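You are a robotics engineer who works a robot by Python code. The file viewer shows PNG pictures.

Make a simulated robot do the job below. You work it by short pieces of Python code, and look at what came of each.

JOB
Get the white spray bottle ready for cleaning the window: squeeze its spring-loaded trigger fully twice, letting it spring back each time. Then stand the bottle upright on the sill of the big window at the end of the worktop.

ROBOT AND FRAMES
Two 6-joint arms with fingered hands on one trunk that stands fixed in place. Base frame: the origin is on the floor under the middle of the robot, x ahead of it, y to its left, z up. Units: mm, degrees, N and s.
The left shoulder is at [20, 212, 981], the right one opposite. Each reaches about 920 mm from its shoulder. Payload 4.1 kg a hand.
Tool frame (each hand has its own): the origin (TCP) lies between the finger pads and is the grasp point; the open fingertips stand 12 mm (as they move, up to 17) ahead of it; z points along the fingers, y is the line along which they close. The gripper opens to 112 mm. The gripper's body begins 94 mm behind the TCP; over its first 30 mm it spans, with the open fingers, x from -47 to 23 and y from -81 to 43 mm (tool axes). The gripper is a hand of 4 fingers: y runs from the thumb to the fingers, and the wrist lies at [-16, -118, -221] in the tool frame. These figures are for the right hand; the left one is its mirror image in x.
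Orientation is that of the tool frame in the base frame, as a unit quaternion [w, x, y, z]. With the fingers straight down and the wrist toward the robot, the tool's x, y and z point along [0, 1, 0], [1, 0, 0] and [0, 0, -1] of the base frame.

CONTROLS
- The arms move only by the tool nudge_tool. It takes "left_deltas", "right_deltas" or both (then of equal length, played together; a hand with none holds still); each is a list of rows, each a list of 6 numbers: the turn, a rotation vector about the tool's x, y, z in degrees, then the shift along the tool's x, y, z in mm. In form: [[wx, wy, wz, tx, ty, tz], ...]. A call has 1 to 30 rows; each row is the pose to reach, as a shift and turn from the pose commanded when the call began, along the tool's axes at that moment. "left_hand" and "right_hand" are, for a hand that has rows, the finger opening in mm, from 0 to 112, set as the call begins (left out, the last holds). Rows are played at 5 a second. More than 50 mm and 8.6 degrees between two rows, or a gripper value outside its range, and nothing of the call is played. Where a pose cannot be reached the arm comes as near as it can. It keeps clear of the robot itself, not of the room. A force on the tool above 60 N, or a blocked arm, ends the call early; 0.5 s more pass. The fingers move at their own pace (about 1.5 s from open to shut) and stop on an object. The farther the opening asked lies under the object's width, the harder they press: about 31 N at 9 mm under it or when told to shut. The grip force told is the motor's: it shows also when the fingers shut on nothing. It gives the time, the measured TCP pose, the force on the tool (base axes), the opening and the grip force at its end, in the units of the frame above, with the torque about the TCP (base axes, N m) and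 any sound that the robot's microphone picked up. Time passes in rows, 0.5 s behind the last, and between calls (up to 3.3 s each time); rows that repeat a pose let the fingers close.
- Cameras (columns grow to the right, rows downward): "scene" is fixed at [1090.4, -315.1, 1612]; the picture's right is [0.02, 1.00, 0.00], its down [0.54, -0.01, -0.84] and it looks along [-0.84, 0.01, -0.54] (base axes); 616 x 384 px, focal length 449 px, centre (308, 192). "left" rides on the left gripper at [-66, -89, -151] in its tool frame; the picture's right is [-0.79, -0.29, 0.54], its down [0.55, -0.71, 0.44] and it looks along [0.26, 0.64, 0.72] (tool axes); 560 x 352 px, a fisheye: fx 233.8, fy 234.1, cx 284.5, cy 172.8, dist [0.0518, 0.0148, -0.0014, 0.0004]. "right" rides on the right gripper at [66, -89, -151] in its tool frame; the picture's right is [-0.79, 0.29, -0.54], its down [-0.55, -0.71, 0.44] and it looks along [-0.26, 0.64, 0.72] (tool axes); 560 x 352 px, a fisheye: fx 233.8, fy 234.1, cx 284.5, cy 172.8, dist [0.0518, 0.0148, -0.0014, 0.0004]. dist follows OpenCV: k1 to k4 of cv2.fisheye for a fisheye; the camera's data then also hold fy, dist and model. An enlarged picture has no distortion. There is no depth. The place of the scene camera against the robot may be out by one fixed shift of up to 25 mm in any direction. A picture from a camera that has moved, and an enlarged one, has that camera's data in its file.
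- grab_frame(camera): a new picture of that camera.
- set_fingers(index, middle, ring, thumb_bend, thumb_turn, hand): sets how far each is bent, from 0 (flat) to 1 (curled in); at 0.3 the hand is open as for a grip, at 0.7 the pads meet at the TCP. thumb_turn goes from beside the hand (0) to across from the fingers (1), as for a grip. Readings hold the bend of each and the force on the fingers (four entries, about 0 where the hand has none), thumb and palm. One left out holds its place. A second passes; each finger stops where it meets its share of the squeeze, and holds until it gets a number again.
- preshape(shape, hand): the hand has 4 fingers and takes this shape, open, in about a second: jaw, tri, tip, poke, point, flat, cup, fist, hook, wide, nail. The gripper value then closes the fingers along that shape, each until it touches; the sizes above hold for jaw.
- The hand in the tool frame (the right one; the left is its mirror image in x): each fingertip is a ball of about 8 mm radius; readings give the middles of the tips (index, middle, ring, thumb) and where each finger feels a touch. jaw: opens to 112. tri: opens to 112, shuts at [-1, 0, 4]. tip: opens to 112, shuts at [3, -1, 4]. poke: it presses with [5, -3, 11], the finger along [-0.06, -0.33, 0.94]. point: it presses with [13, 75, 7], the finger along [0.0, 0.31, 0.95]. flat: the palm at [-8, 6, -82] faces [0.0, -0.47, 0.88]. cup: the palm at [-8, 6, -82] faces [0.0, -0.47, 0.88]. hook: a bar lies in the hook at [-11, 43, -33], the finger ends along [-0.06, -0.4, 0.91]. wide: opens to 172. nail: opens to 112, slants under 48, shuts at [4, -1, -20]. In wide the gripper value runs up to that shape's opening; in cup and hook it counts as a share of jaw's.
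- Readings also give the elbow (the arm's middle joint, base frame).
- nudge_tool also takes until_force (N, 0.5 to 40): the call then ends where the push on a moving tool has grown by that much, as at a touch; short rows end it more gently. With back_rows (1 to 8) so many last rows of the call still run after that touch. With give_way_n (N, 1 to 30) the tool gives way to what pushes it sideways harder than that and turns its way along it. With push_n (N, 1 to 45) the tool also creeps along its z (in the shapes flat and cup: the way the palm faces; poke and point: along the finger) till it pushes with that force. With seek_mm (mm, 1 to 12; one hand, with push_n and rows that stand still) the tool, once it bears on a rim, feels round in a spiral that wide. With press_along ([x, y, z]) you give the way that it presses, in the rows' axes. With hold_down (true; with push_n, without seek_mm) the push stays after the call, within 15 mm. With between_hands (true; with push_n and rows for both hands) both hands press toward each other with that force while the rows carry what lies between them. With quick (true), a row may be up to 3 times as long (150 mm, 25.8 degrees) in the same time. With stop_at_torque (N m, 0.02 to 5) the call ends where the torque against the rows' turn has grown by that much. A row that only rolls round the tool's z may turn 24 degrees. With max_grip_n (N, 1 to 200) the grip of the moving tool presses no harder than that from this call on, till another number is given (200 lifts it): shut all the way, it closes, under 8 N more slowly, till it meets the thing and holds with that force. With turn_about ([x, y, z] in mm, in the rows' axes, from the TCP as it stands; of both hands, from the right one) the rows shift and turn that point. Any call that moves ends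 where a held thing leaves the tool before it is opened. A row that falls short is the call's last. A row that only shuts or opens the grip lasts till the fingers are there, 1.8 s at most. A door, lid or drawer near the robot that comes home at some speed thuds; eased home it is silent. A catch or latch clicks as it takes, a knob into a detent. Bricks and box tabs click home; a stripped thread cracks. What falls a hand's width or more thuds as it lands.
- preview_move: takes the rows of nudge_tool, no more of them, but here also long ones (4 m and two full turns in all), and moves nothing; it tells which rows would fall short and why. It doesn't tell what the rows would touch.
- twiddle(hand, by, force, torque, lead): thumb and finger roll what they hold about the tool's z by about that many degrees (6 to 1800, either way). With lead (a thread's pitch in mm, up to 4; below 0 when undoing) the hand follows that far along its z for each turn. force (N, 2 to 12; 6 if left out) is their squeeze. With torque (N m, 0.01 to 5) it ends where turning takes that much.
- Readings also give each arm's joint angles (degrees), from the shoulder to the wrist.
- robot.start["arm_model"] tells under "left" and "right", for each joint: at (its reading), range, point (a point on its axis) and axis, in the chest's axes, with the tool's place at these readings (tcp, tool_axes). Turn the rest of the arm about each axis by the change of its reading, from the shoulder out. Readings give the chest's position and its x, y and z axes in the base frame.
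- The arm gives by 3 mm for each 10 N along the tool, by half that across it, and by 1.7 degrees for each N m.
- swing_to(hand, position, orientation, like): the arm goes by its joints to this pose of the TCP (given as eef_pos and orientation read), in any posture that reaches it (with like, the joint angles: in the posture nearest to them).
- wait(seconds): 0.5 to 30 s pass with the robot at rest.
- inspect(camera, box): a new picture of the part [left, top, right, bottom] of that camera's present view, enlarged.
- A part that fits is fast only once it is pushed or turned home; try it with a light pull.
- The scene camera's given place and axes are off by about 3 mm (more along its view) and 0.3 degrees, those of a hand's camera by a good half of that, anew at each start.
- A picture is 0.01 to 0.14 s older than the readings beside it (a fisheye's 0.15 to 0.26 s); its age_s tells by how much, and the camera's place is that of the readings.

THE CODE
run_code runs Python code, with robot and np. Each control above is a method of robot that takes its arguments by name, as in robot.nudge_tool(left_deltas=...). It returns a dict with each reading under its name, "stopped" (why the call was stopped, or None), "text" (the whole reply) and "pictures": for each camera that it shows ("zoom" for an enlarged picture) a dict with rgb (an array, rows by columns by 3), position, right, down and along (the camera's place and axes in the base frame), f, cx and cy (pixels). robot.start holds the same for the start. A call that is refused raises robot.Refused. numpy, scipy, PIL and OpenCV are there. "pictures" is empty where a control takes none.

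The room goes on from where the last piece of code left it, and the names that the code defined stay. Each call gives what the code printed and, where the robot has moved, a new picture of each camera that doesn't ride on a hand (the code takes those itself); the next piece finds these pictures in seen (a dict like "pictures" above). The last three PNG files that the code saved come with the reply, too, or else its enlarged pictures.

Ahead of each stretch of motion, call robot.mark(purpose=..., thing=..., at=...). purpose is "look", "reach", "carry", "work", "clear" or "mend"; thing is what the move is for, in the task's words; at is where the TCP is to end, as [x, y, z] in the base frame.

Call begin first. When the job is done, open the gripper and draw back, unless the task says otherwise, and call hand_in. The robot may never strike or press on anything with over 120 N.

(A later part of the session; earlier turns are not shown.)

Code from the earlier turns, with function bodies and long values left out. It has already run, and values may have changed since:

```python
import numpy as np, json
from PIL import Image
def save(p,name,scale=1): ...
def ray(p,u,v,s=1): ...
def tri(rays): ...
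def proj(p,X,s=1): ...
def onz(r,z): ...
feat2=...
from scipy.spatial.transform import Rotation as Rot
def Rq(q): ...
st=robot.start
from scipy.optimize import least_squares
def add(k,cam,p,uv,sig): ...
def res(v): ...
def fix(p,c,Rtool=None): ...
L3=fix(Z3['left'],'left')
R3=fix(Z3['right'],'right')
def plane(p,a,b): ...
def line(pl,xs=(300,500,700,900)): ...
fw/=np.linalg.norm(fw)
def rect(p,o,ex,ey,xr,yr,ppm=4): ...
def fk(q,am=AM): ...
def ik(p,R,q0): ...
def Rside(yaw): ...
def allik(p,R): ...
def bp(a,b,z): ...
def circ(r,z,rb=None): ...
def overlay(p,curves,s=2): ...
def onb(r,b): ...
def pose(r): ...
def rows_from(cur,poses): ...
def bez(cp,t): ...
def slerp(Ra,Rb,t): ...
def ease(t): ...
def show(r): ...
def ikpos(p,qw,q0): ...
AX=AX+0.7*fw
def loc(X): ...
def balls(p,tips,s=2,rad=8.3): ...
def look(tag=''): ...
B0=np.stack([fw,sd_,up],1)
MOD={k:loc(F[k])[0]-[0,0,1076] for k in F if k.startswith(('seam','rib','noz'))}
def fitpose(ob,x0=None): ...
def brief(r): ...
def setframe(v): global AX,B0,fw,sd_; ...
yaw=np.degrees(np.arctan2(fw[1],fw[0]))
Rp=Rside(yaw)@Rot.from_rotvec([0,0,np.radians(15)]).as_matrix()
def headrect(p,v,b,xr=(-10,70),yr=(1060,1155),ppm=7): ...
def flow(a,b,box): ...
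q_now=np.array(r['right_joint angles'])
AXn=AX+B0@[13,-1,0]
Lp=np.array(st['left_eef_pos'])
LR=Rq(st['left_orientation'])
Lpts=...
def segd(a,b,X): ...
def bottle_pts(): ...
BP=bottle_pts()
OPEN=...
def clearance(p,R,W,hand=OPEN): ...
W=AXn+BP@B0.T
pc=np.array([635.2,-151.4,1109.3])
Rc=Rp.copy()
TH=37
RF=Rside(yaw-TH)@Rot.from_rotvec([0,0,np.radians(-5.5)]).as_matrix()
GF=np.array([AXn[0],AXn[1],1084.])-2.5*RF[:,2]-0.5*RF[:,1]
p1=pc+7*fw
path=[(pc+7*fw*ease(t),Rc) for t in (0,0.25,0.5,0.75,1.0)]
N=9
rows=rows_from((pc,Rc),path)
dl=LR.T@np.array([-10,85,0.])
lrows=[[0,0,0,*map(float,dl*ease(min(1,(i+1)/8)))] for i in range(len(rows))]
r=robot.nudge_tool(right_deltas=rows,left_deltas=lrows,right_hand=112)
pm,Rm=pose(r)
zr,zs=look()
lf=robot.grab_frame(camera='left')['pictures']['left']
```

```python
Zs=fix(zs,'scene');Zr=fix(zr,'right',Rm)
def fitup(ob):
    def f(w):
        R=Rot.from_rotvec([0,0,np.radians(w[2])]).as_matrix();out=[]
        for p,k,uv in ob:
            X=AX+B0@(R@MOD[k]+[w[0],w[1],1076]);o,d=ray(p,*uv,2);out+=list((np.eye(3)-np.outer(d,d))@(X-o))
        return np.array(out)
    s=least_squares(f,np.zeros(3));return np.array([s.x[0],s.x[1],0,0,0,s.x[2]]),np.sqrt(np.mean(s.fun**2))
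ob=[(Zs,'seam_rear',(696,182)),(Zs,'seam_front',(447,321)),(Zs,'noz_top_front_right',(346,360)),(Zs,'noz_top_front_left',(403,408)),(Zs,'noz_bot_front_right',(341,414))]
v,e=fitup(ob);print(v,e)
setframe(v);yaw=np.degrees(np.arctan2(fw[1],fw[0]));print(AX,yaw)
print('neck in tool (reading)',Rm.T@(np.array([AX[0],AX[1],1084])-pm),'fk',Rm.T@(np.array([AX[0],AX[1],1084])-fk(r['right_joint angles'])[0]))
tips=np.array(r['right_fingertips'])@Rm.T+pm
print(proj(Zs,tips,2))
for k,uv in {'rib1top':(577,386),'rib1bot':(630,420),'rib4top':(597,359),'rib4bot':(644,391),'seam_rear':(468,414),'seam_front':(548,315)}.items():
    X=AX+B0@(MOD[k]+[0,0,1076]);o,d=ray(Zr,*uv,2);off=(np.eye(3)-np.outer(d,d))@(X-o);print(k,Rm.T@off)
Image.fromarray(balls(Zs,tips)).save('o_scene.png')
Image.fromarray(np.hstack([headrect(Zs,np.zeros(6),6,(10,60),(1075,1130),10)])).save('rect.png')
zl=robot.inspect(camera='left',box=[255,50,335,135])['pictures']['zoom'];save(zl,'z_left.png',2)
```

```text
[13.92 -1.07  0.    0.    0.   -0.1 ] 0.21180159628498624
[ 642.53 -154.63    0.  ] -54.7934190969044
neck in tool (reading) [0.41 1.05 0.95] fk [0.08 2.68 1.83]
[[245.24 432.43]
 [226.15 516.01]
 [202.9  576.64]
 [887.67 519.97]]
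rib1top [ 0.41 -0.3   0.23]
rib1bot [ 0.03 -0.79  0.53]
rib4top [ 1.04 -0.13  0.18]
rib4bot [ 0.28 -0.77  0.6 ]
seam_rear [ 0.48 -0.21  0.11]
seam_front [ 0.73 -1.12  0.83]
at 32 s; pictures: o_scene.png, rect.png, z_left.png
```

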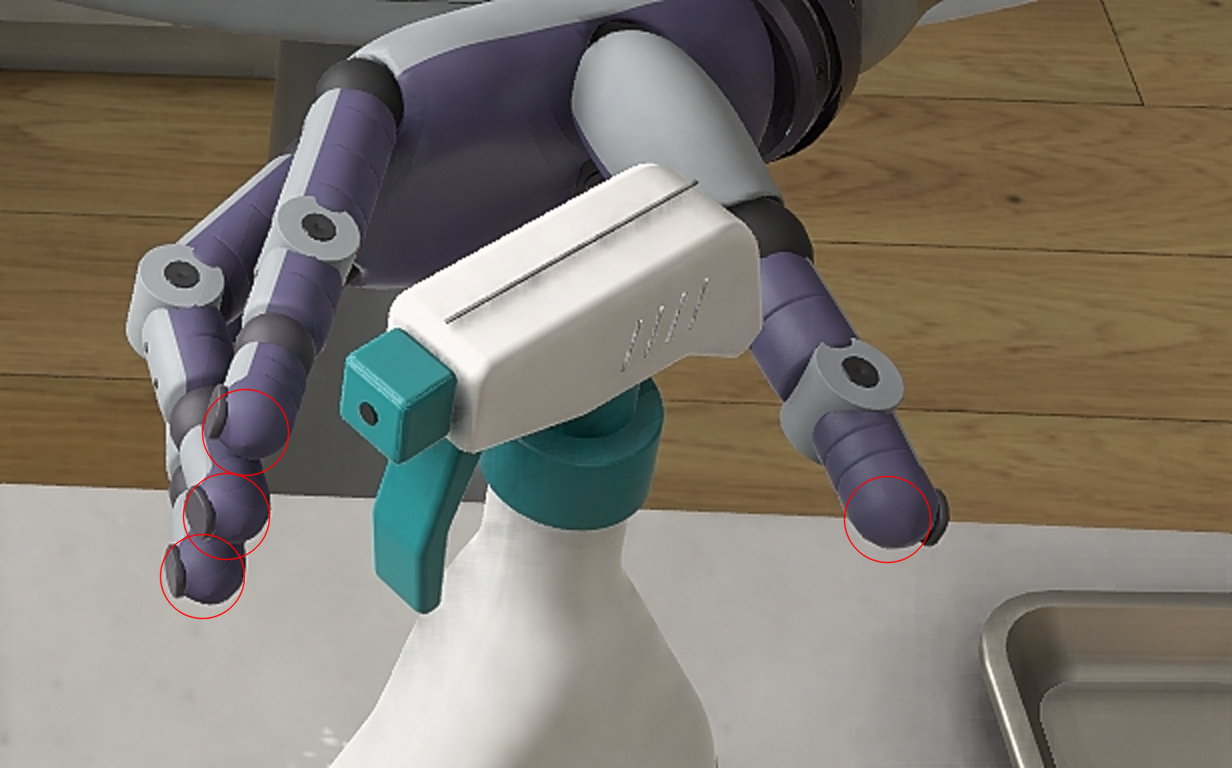

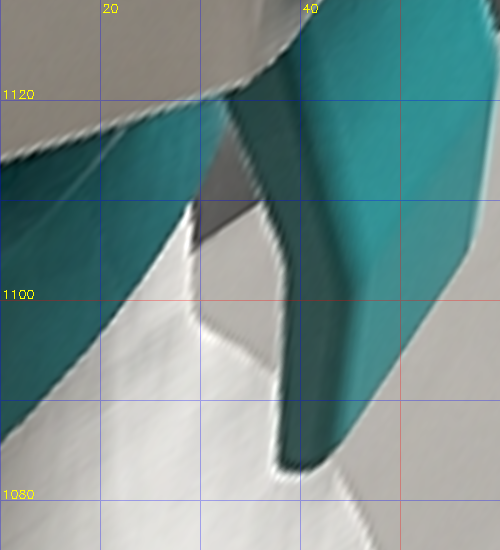

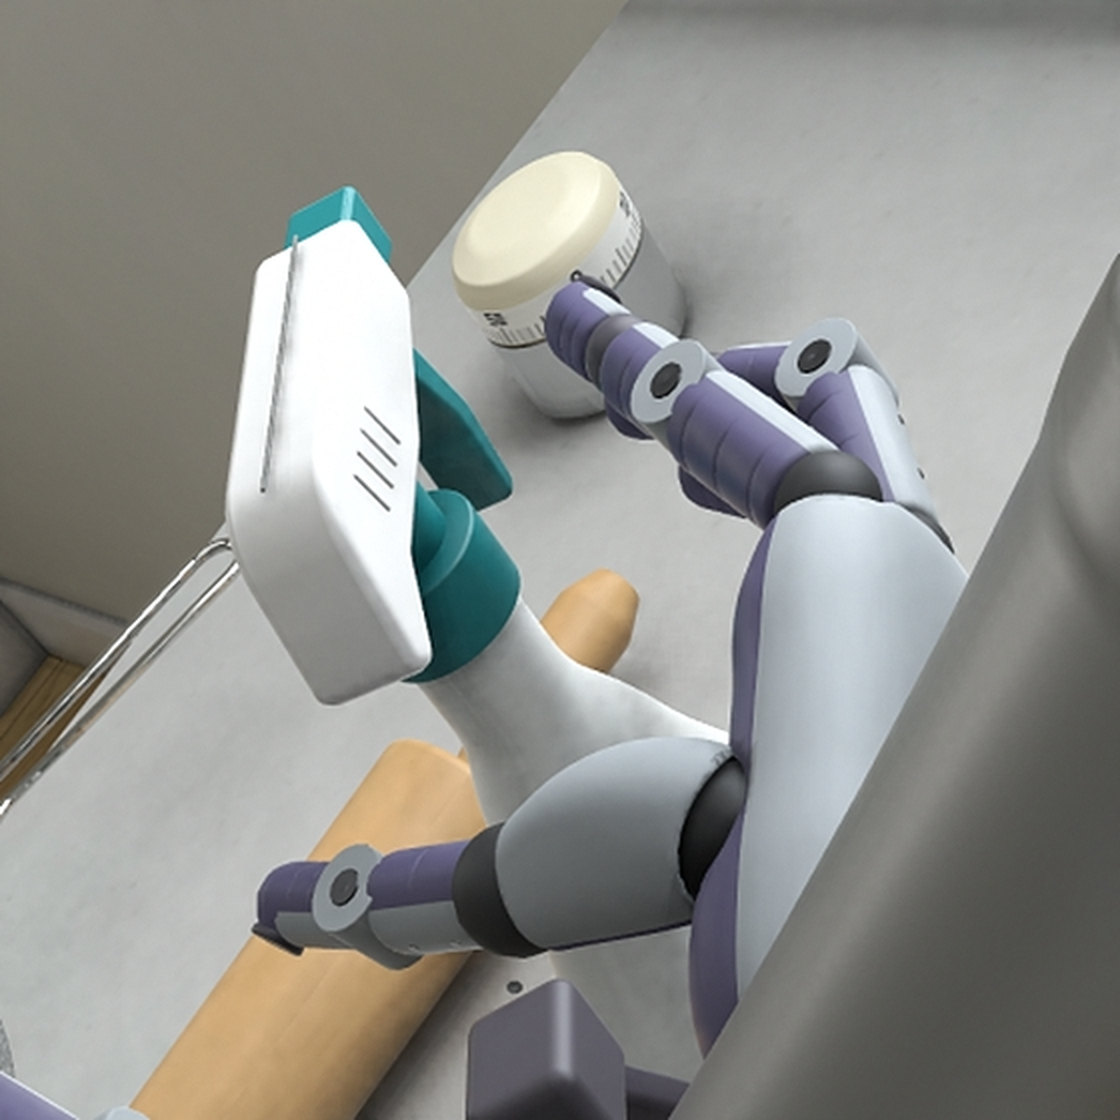

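```python
robot.mark(purpose="reach",thing="white spray bottle",at=[float(x) for x in (GF+RF@[-0.3,1,1.2]).round(1)])
r=robot.nudge_tool(right_deltas=[[0,0,0,-0.3,1.0,1.2]]*8,right_hand=0);brief(r)
pcmd=GF+RF@[-0.3,1,1.2];Rcmd=RF.copy()
pm,Rm=pose(r)
zr,zs=look()
zl=robot.inspect(camera='left',box=[255,50,335,135])['pictures']['zoom'];save(zl,'z_left.png',2)
```

```text
stopped None t 34.3
right_eef_pos: [642.0, -154.4, 1084.6]
right_orientation: [0.043, 0.709, 0.024, 0.703]
right_ft_force: [1.1, 0.4, 0.4]
right_mean force: [0.15, -0.11, 0.0]
right_ft_torque: [-0.01, 0.0, 0.01]
right_gripper_width: 59.9
right_grasp_force: 0.1
right_shape: jaw
right_bend: [0.48, 0.5, 0.46, 0.48, 1.0]
right_finger forces: [0.0, 0.1, 0.0, 0.1, 0.0, 0.1]
right_fingertips: [[10.1, 39.4, 5.6], [-10.4, 36.0, 3.9], [-32.5, 41.5, 1.1], [-0.5, -38.0, 2.9]]
right_joint angles: [-29.6, 44.2, 0.0, 97.0, 61.4, -87.3, 34.5]
right_elbow: [270.6, -162.7, 1255.5]
right joints allow a turn about the tool's z of: [120.0, -210.0]
at 35 s; pictures: scene, z_right.png, z_scene.png, z_left.png
```

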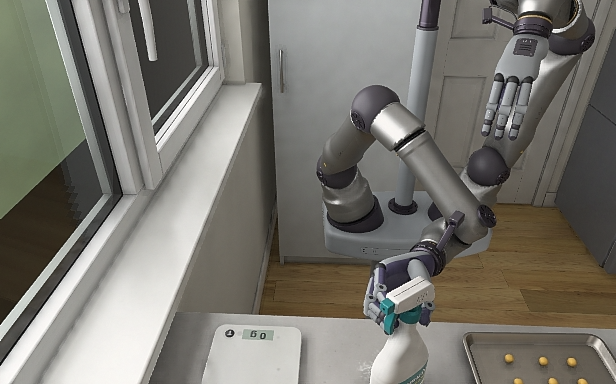

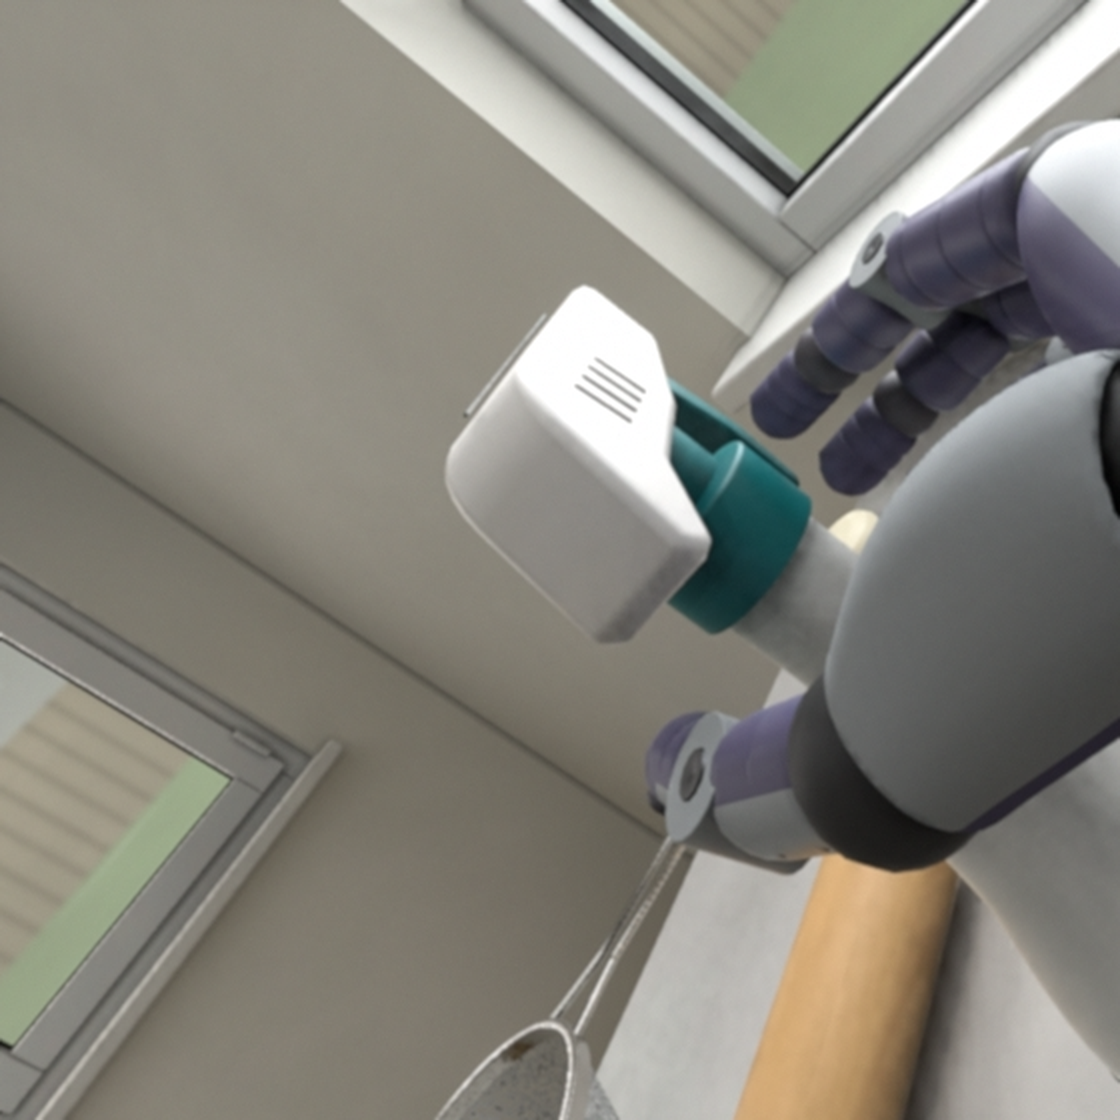

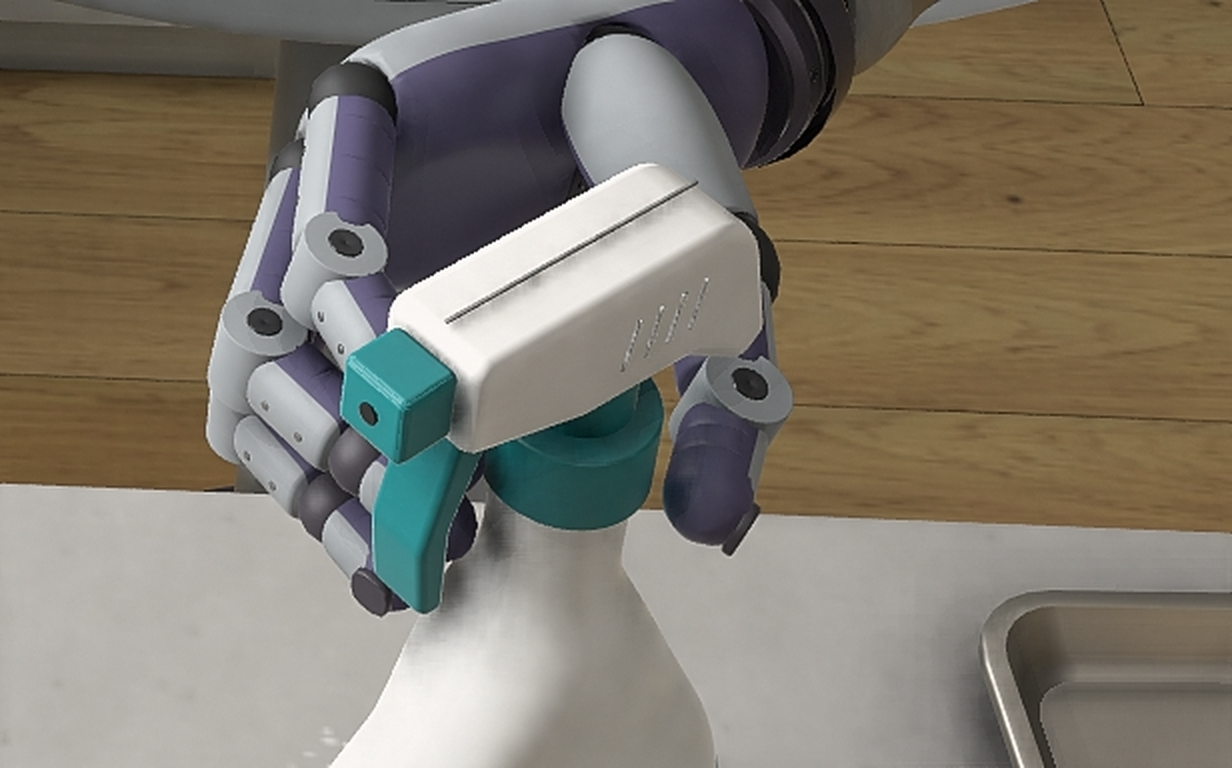

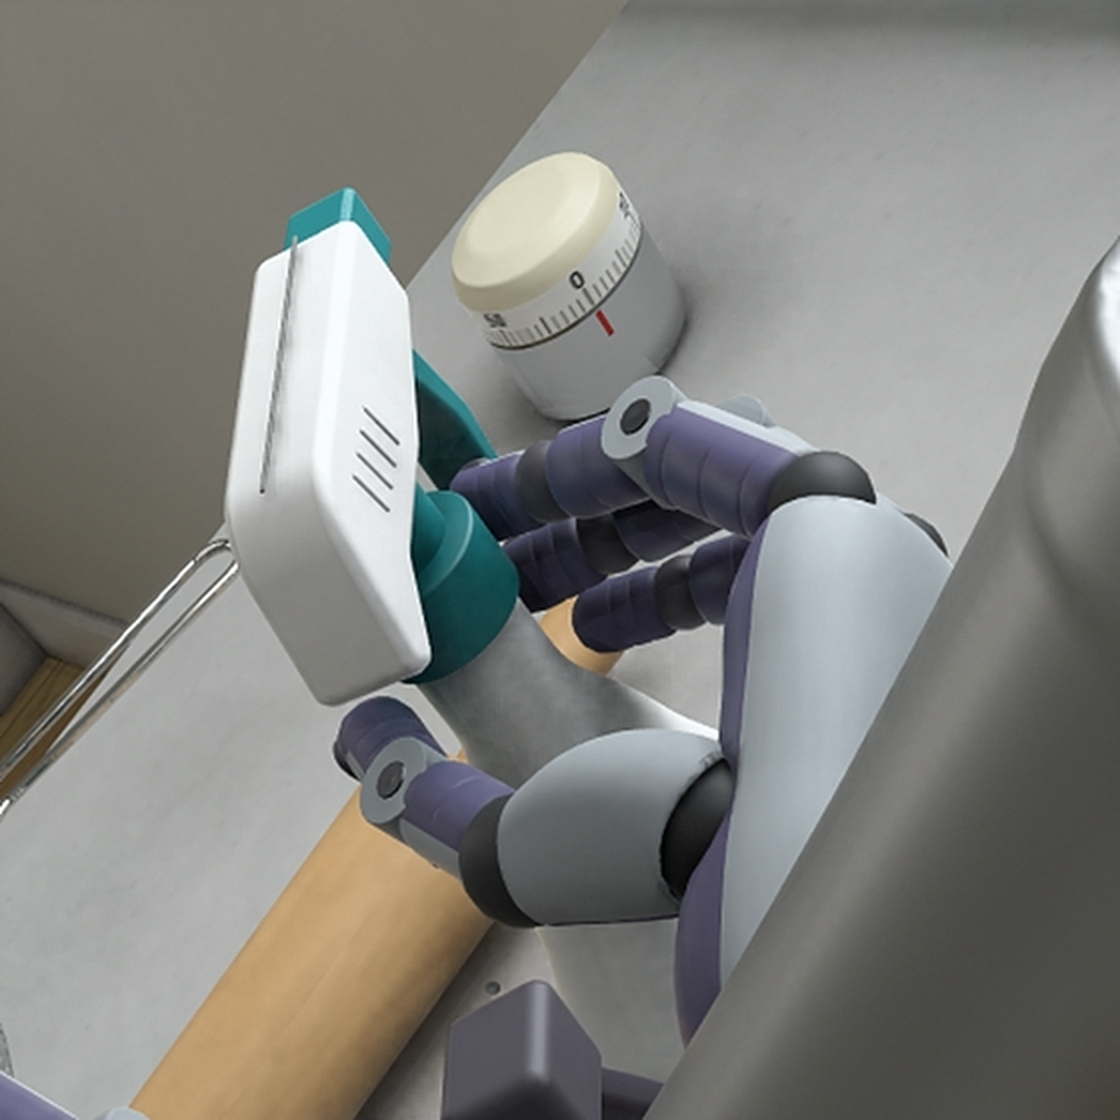

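```python
r=robot.wait(seconds=1.0);brief(r)
pm,Rm=pose(r)
zr,zs=look()
zl=robot.inspect(camera='left',box=[255,50,335,135])['pictures']['zoom'];save(zl,'z_left.png',2)
```

```text
stopped None t 36.5
right_eef_pos: [642.4, -154.8, 1084.7]
right_orientation: [0.045, 0.708, 0.026, 0.704]
right_ft_force: [1.1, -1.9, 0.4]
right_mean force: [0.51, -1.63, 0.61]
right_ft_torque: [-0.12, 0.01, -0.01]
right_gripper_width: 21.2
right_grasp_force: 31.0
right_shape: jaw
right_bend: [0.62, 0.64, 0.64, 0.6, 1.0]
right_finger forces: [17.1, 8.5, 5.4, 0.0, 29.2, 0.0]
right_fingertips: [[8.1, 19.8, 3.7], [-10.7, 15.8, 4.0], [-29.9, 16.8, 0.1], [0.2, -20.8, 2.5]]
right_touch: [[7.9, 14.5, 3.5], [-11.1, 10.8, 3.5], [-31.0, 12.9, 1.2], [0.5, -15.8, 1.3]]
right_joint angles: [-29.6, 44.3, 0.0, 97.0, 61.3, -87.4, 34.4]
right_elbow: [270.6, -162.7, 1255.5]
at 36 s; pictures: scene, z_right.png, z_scene.png, z_left.png
```

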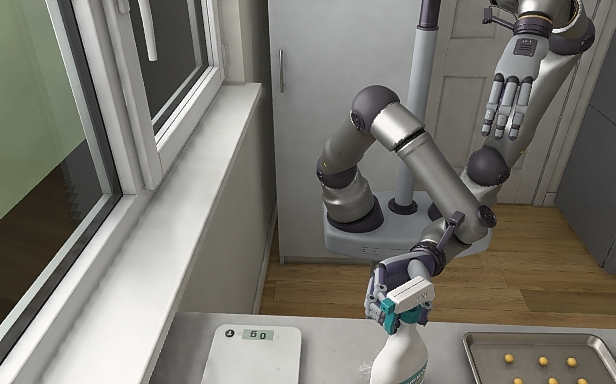

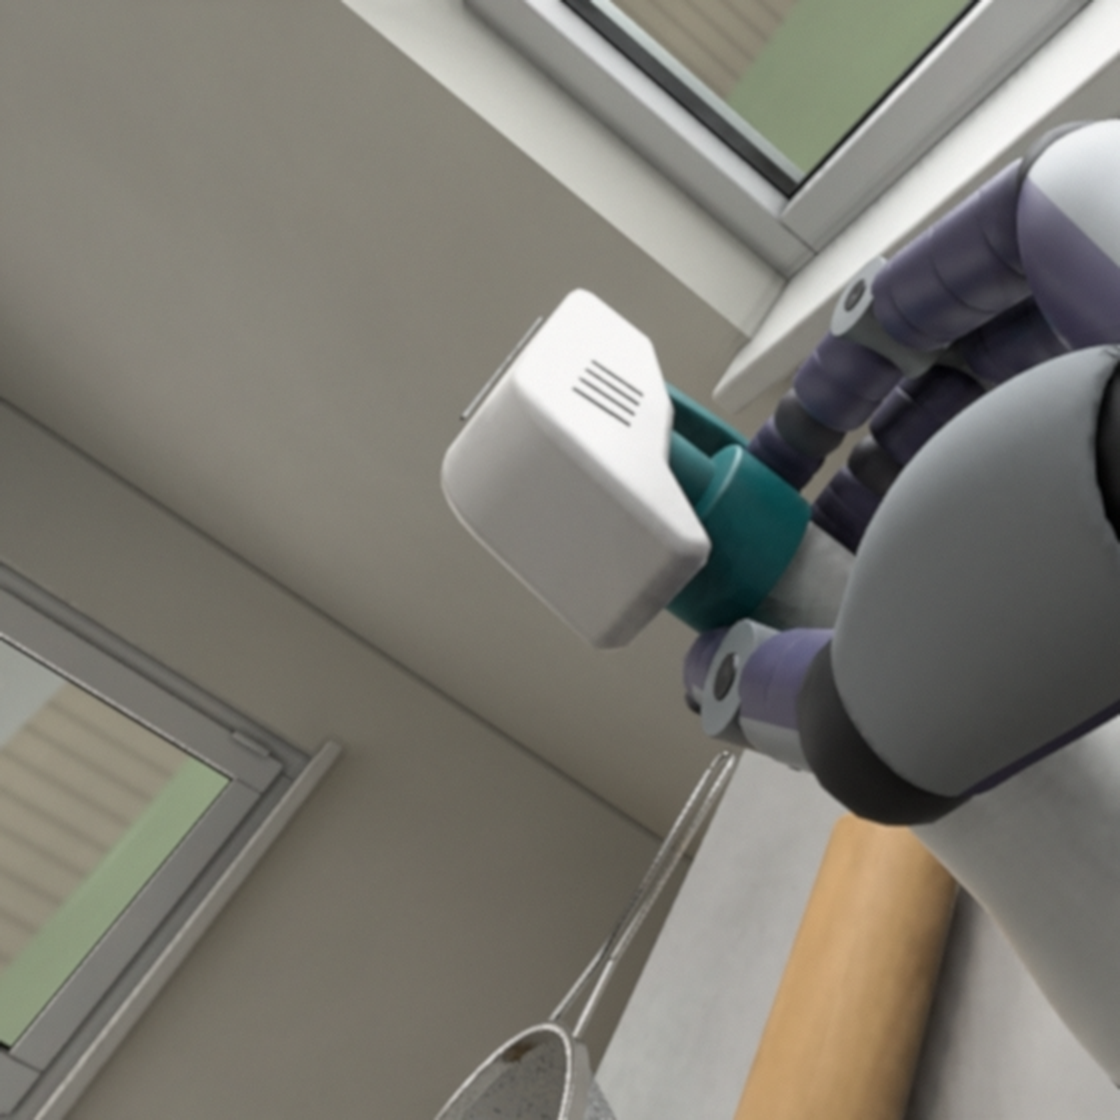

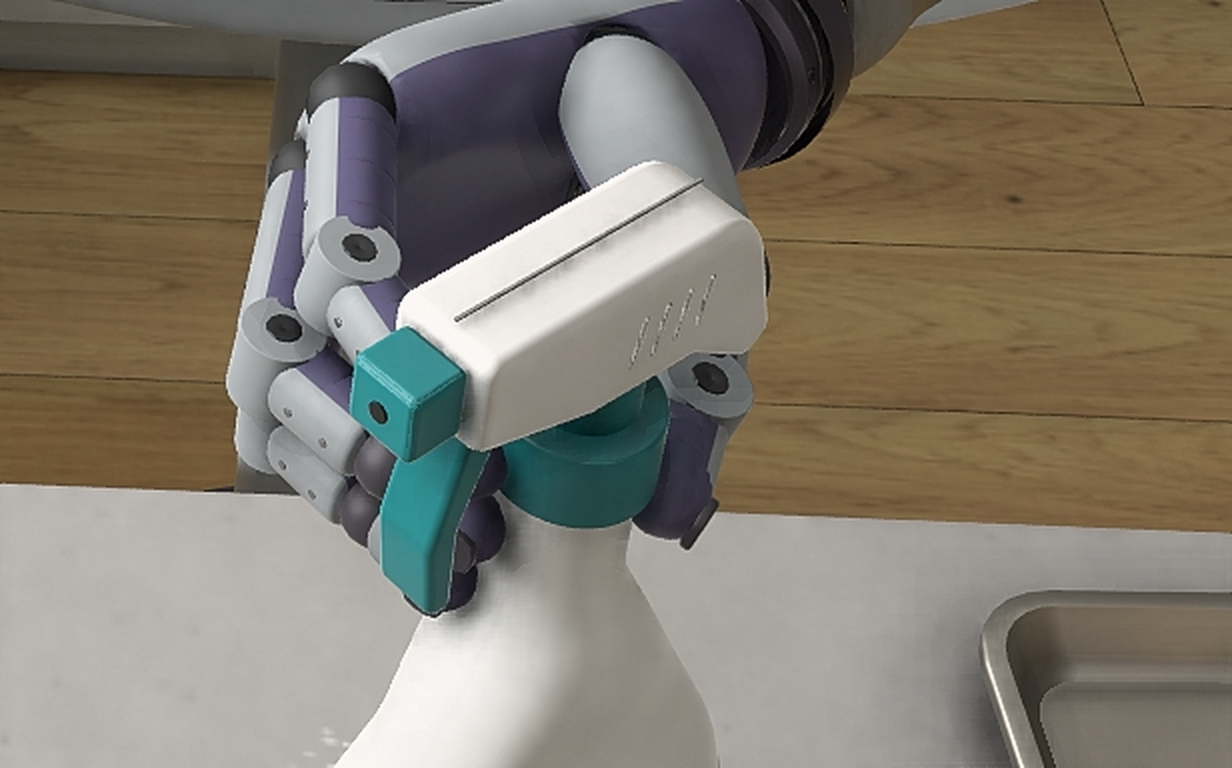

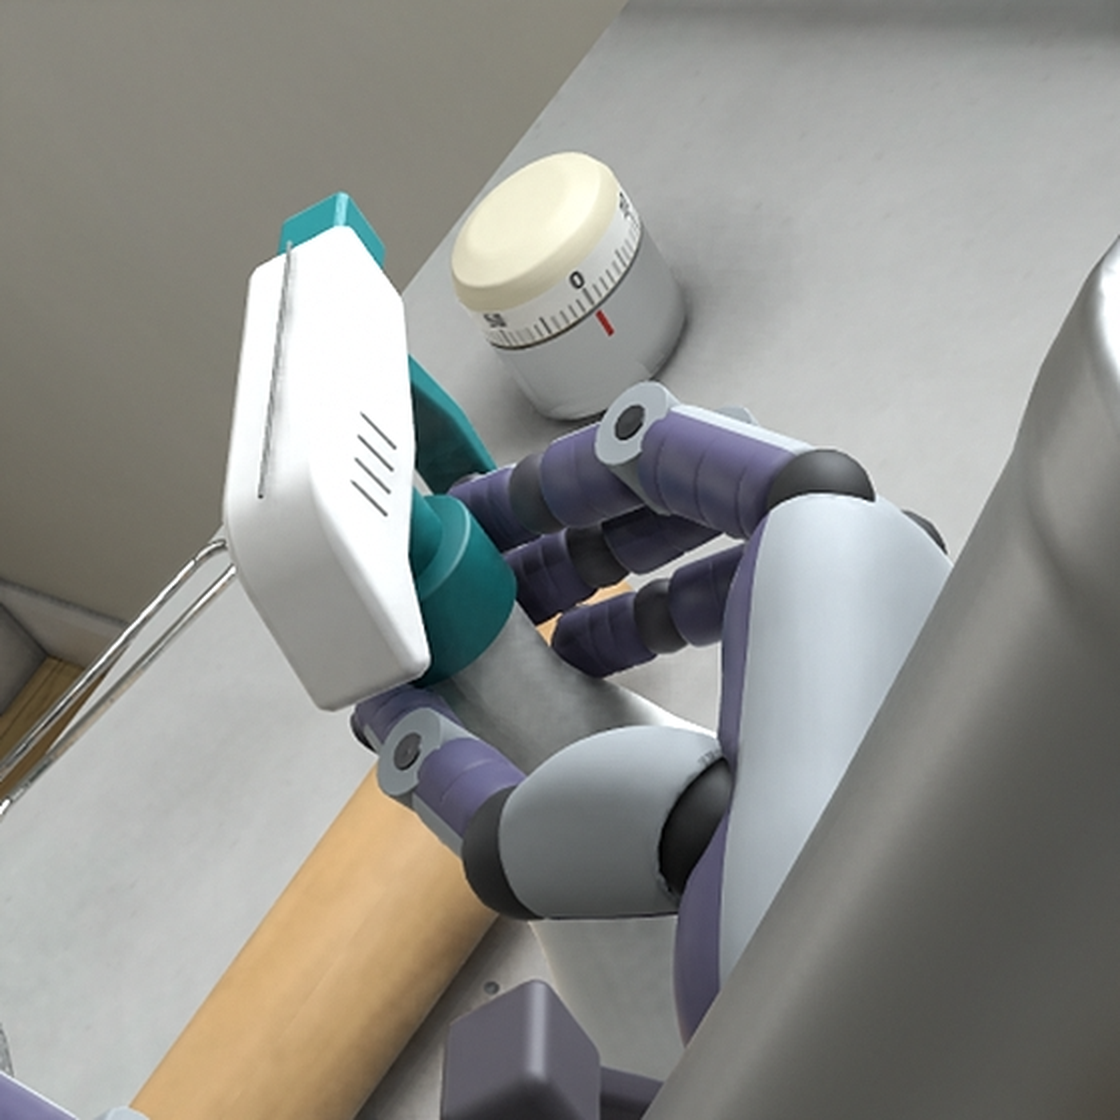

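```python
zr_g=zr;Zr=fix(zr,'right',Rm)
for k,uv in {'sill_front_far':(713,391),'sill_reveal':(747,336),'sill_back_far':(786,277),'frame_joint':(813,250),'frame_top':(780,212),'gasket':(793,197)}.items():
    l,r_=feat2[k];print(k,*tri([ray(L3,*l,2),ray(R3,*r_,2),ray(Zr,*uv,2)]))
TGT=np.array([600,-601,pcmd[2]+151])
robot.mark(purpose="carry",thing="white spray bottle",at=[float(x) for x in TGT.round(1)])
path=[(pcmd+[0,0,h],Rcmd) for h in (4,12,20,25)]
r=robot.nudge_tool(right_deltas=rows_from((pcmd,Rcmd),path));brief(r)
pcmd=path[-1][0]
pm,Rm=pose(r)
zr,zs=look()
print('ribs shift in hand cam px',flow(zr_g,zr,(560,340,660,440)),flow(zr_g,zr,(660,450,800,620)))
```

```text
sill_front_far [1104.84 -572.28 1031.62] [1.1, 1.1, 0.5]
sill_reveal [1080.54 -627.02 1035.33] [0.6, 0.7, 0.8]
sill_back_far [1071.01 -710.2  1036.82] [1.2, 0.9, 0.3]
frame_joint [1021.94 -707.05 1037.19] [0.3, 0.3, 0.5]
frame_top [1014.78 -707.33 1083.46] [1.7, 1.0, 0.9]
gasket [1018.64 -739.66 1082.53] [1.2, 2.1, 2.5]
stopped None t 37.7
right_eef_pos: [641.9, -155.6, 1110.3]
right_orientation: [0.044, 0.707, 0.025, 0.705]
right_ft_force: [0.0, 0.2, -7.5]
right_ft_torque: [0.0, 0.04, 0.01]
right_gripper_width: 20.8
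right_grasp_force: 30.8
right_shape: jaw
right_bend: [0.62, 0.64, 0.64, 0.6, 1.0]
right_finger forces: [16.9, 8.5, 4.7, 0.1, 30.8, 0.1]
right_fingertips: [[8.1, 19.8, 3.7], [-10.7, 15.8, 4.0], [-30.6, 15.0, -0.3], [0.2, -20.8, 2.5]]
right_touch: [[8.0, 13.4, 3.2], [-11.0, 11.6, 3.1], [-31.0, 11.3, 1.7], [-0.8, -15.6, 1.8]]
right_joint angles: [-30.4, 41.7, 0.0, 95.7, 62.1, -86.1, 30.9]
right_elbow: [257.9, -166.7, 1263.9]
right joints allow a turn about the tool's z of: [120.0, -210.0]
ribs shift in hand cam px (2.0, 3.0, 0.986) (2.5, 3.0, 0.992)
at 38 s; pictures: scene, z_right.png, z_scene.png
```

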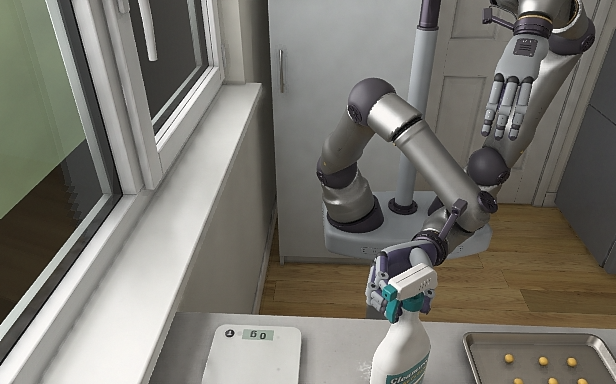

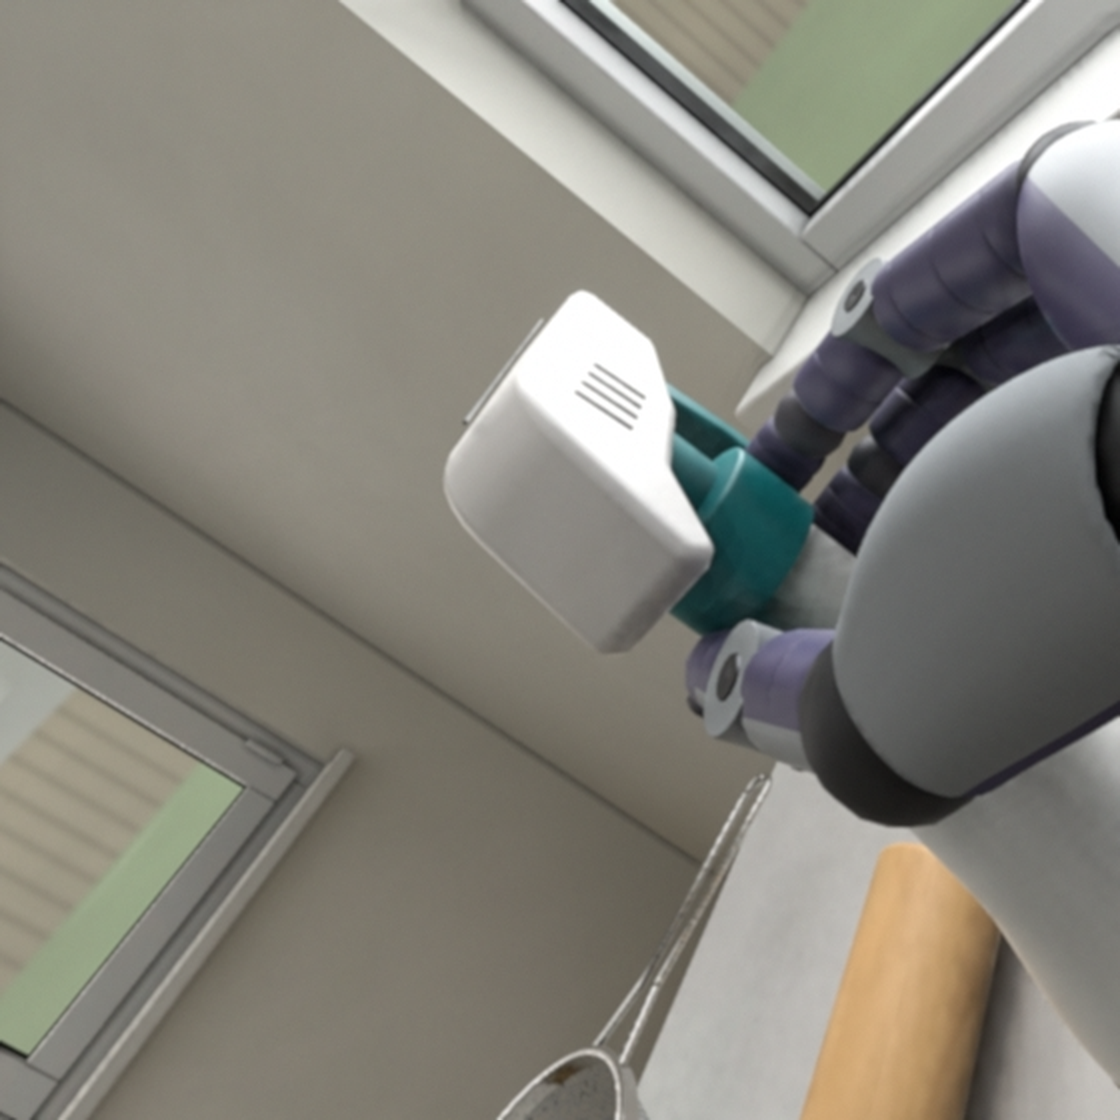

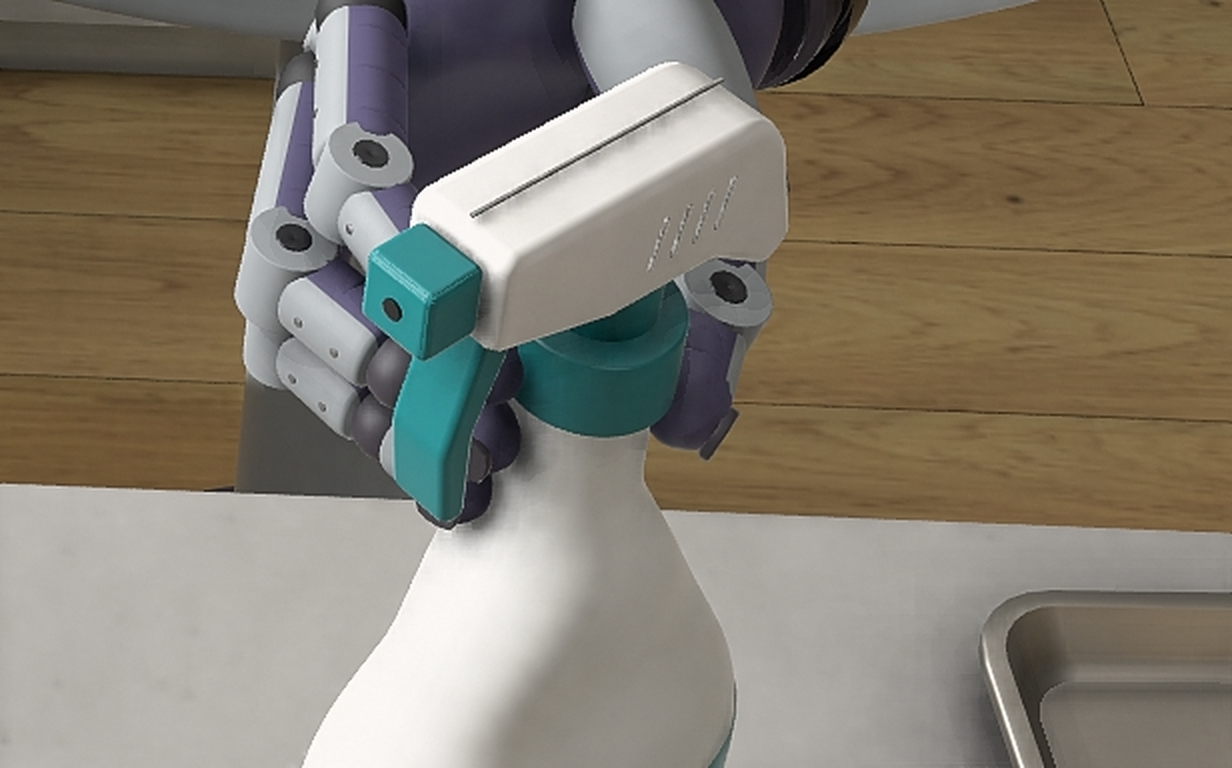

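```python
z0=pcmd[2]-25
END=np.array([600,-601,z0+152+18])
cp=[pcmd,pcmd+[0,0,130],np.array([620,-330,z0+225]),np.array([600,-601,z0+235]),END]
ts=np.linspace(0,1,400);C=np.array([bez(cp,t) for t in ts]);sL=np.r_[0,np.cumsum(np.linalg.norm(np.diff(C,axis=0),axis=1))]
N=22
path=[(np.array([np.interp(ease(i/N)*sL[-1],sL,C[:,k]) for k in range(3)]),Rcmd) for i in range(1,N+1)]
q=np.array(r['right_joint angles'])
for p,R in path:
    q,e=ik(p,R,q);pts=fk(q)[2];print(p.round(),'base over sill',round(p[2]-z0-152),q.round(),'el',pts[3].round(),'wr',pts[5].round())
rows=rows_from((pcmd,Rcmd),path)
print(sL[-1],robot.preview_move(right_deltas=rows)['text'])
```

```text
[ 641. -154. 1112.] base over sill -124 [-31.  41.   0.  96.  62. -86.  31.] el [ 256. -168. 1268.] wr [ 423.  -32. 1084.]
[ 641. -155. 1121.] base over sill -114 [-31.  41.   0.  95.  63. -86.  29.] el [ 252. -171. 1271.] wr [ 423.  -32. 1094.]
[ 640. -157. 1136.] base over sill -100 [-31.  39.   0.  94.  63. -85.  27.] el [ 245. -176. 1277.] wr [ 423.  -35. 1108.]
[ 640. -164. 1155.] base over sill -81 [-31.  37.   0.  94.  63. -84.  25.] el [ 236. -184. 1285.] wr [ 422.  -41. 1127.]
[ 638. -175. 1176.] base over sill -59 [-31.  34.   0.  93.  63. -82.  22.] el [ 224. -196. 1293.] wr [ 421.  -53. 1148.]
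[ 637. -193. 1198.] base over sill -38 [-30.  31.   0.  93.  63. -80.  19.] el [ 212. -211. 1302.] wr [ 419.  -70. 1170.]
[ 634. -216. 1218.] base over sill -18 [-28.  27.   0.  93.  63. -77.  16.] el [ 198. -229. 1309.] wr [ 416.  -94. 1190.]
[ 631. -244. 1236.] base over sill 0 [-26.  24.   0.  93.  63. -74.  14.] el [ 184. -248. 1315.] wr [ 413. -122. 1208.]
[ 628. -276. 1251.] base over sill 15 [-24.  20.   0.  93.  62. -70.  12.] el [ 169. -266. 1319.] wr [ 410. -153. 1223.]
[ 625. -310. 1264.] base over sill 28 [-20.  17.   0.  93.  61. -66.  10.] el [ 155. -283. 1322.] wr [ 407. -187. 1236.]
[ 622. -345. 1274.] base over sill 39 [-16.  14.   0.  92.  61. -61.   9.] el [ 142. -299. 1323.] wr [ 404. -223. 1247.]
[ 618. -382. 1282.] base over sill 47 [-12.  12.   0.  91.  60. -56.   8.] el [ 131. -312. 1323.] wr [ 400. -259. 1255.]
[ 615. -418. 1288.] base over sill 52 [ -8.  10.   0.  90.  60. -50.   8.] el [ 122. -322. 1323.] wr [ 397. -295. 1260.]
[ 612. -452. 1291.] base over sill 56 [ -3.   9.   0.  88.  59. -45.   8.] el [ 117. -331. 1321.] wr [ 394. -330. 1264.]
[ 609. -486. 1293.] base over sill 57 [  2.   9.   0.  86.  58. -40.   8.] el [ 115. -338. 1319.] wr [ 391. -363. 1265.]
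[ 607. -517. 1292.] base over sill 56 [  6.   9.   0.  84.  56. -35.  10.] el [ 115. -345. 1317.] wr [ 389. -394. 1264.]
[ 604. -544. 1289.] base over sill 53 [ 10.  10.   0.  82.  55. -31.  12.] el [ 117. -351. 1313.] wr [ 387. -422. 1261.]
[ 603. -568. 1283.] base over sill 48 [ 13.  10.   0.  81.  52. -28.  15.] el [ 121. -357. 1310.] wr [ 385. -445. 1255.]
[ 601. -586. 1275.] base over sill 40 [ 16.  11.   0.  81.  48. -27.  19.] el [ 125. -362. 1307.] wr [ 383. -463. 1248.]
[ 600. -597. 1266.] base over sill 30 [ 17.  12.   0.  82.  44. -27.  24.] el [ 128. -365. 1304.] wr [ 383. -475. 1238.]
[ 600. -601. 1257.] base over sill 21 [ 18.  12.   0.  83.  41. -28.  27.] el [ 131. -366. 1302.] wr [ 382. -478. 1229.]
[ 600. -601. 1254.] base over sill 18 [ 18.  13.   0.  83.  40. -28.  28.] el [ 131. -367. 1302.] wr [ 382. -478. 1226.]
546.1923520546319 every row is in reach
right fingertips at the last pose, as now bent (base frame): [[606.0, -619.0, 1265.0], [606.0, -618.0, 1246.0], [602.0, -620.0, 1227.0], [606.0, -580.0, 1253.0]]
at 38 s; pictures: scene
```

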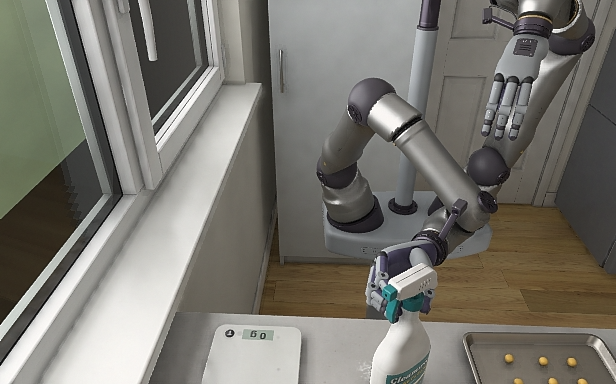

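```python
r=robot.nudge_tool(right_deltas=rows);brief(r)
pcmd=path[-1][0];pm,Rm=pose(r)
zr=robot.inspect(camera='right',box=[140,90,340,320])['pictures']['zoom']
print('ribs shift in hand cam px',flow(zr_g,zr,(560,340,660,440)))
rf=robot.grab_frame(camera='right')['pictures']['right'];save(rf,'right.png',2)
zs=robot.inspect(camera='scene',box=[0,130,200,384])['pictures']['zoom'];save(zs,'z_scene.png',2)
lf=robot.inspect(camera='left',box=[300,0,460,110])['pictures']['zoom'];save(lf,'z_left.png',2)
```

```text
stopped None t 42.3
right_eef_pos: [602.1, -602.5, 1255.0]
right_orientation: [0.044, 0.707, 0.027, 0.705]
right_ft_force: [0.0, 0.1, -7.5]
right_ft_torque: [0.01, 0.02, -0.04]
right_gripper_width: 20.5
right_grasp_force: 30.9
right_shape: jaw
right_bend: [0.62, 0.64, 0.65, 0.6, 1.0]
right_finger forces: [17.5, 8.3, 4.3, 0.1, 31.6, 0.0]
right_fingertips: [[8.1, 19.8, 3.7], [-10.7, 15.8, 4.0], [-30.6, 15.0, -0.3], [0.2, -20.8, 2.5]]
right_touch: [[8.0, 14.5, 2.1], [-10.9, 11.2, 2.3], [-30.8, 11.2, 1.0], [-0.3, -16.2, 1.8]]
right_joint angles: [18.0, 12.9, 0.0, 82.8, 39.4, -27.5, 28.2]
right_elbow: [135.1, -367.7, 1302.7]
right joints allow a turn about the tool's z of: [0.0, -160.0]
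ribs shift in hand cam px (4.0, 3.5, 0.971)
at 42 s; pictures: scene, right.png, z_scene.png, z_left.png
```

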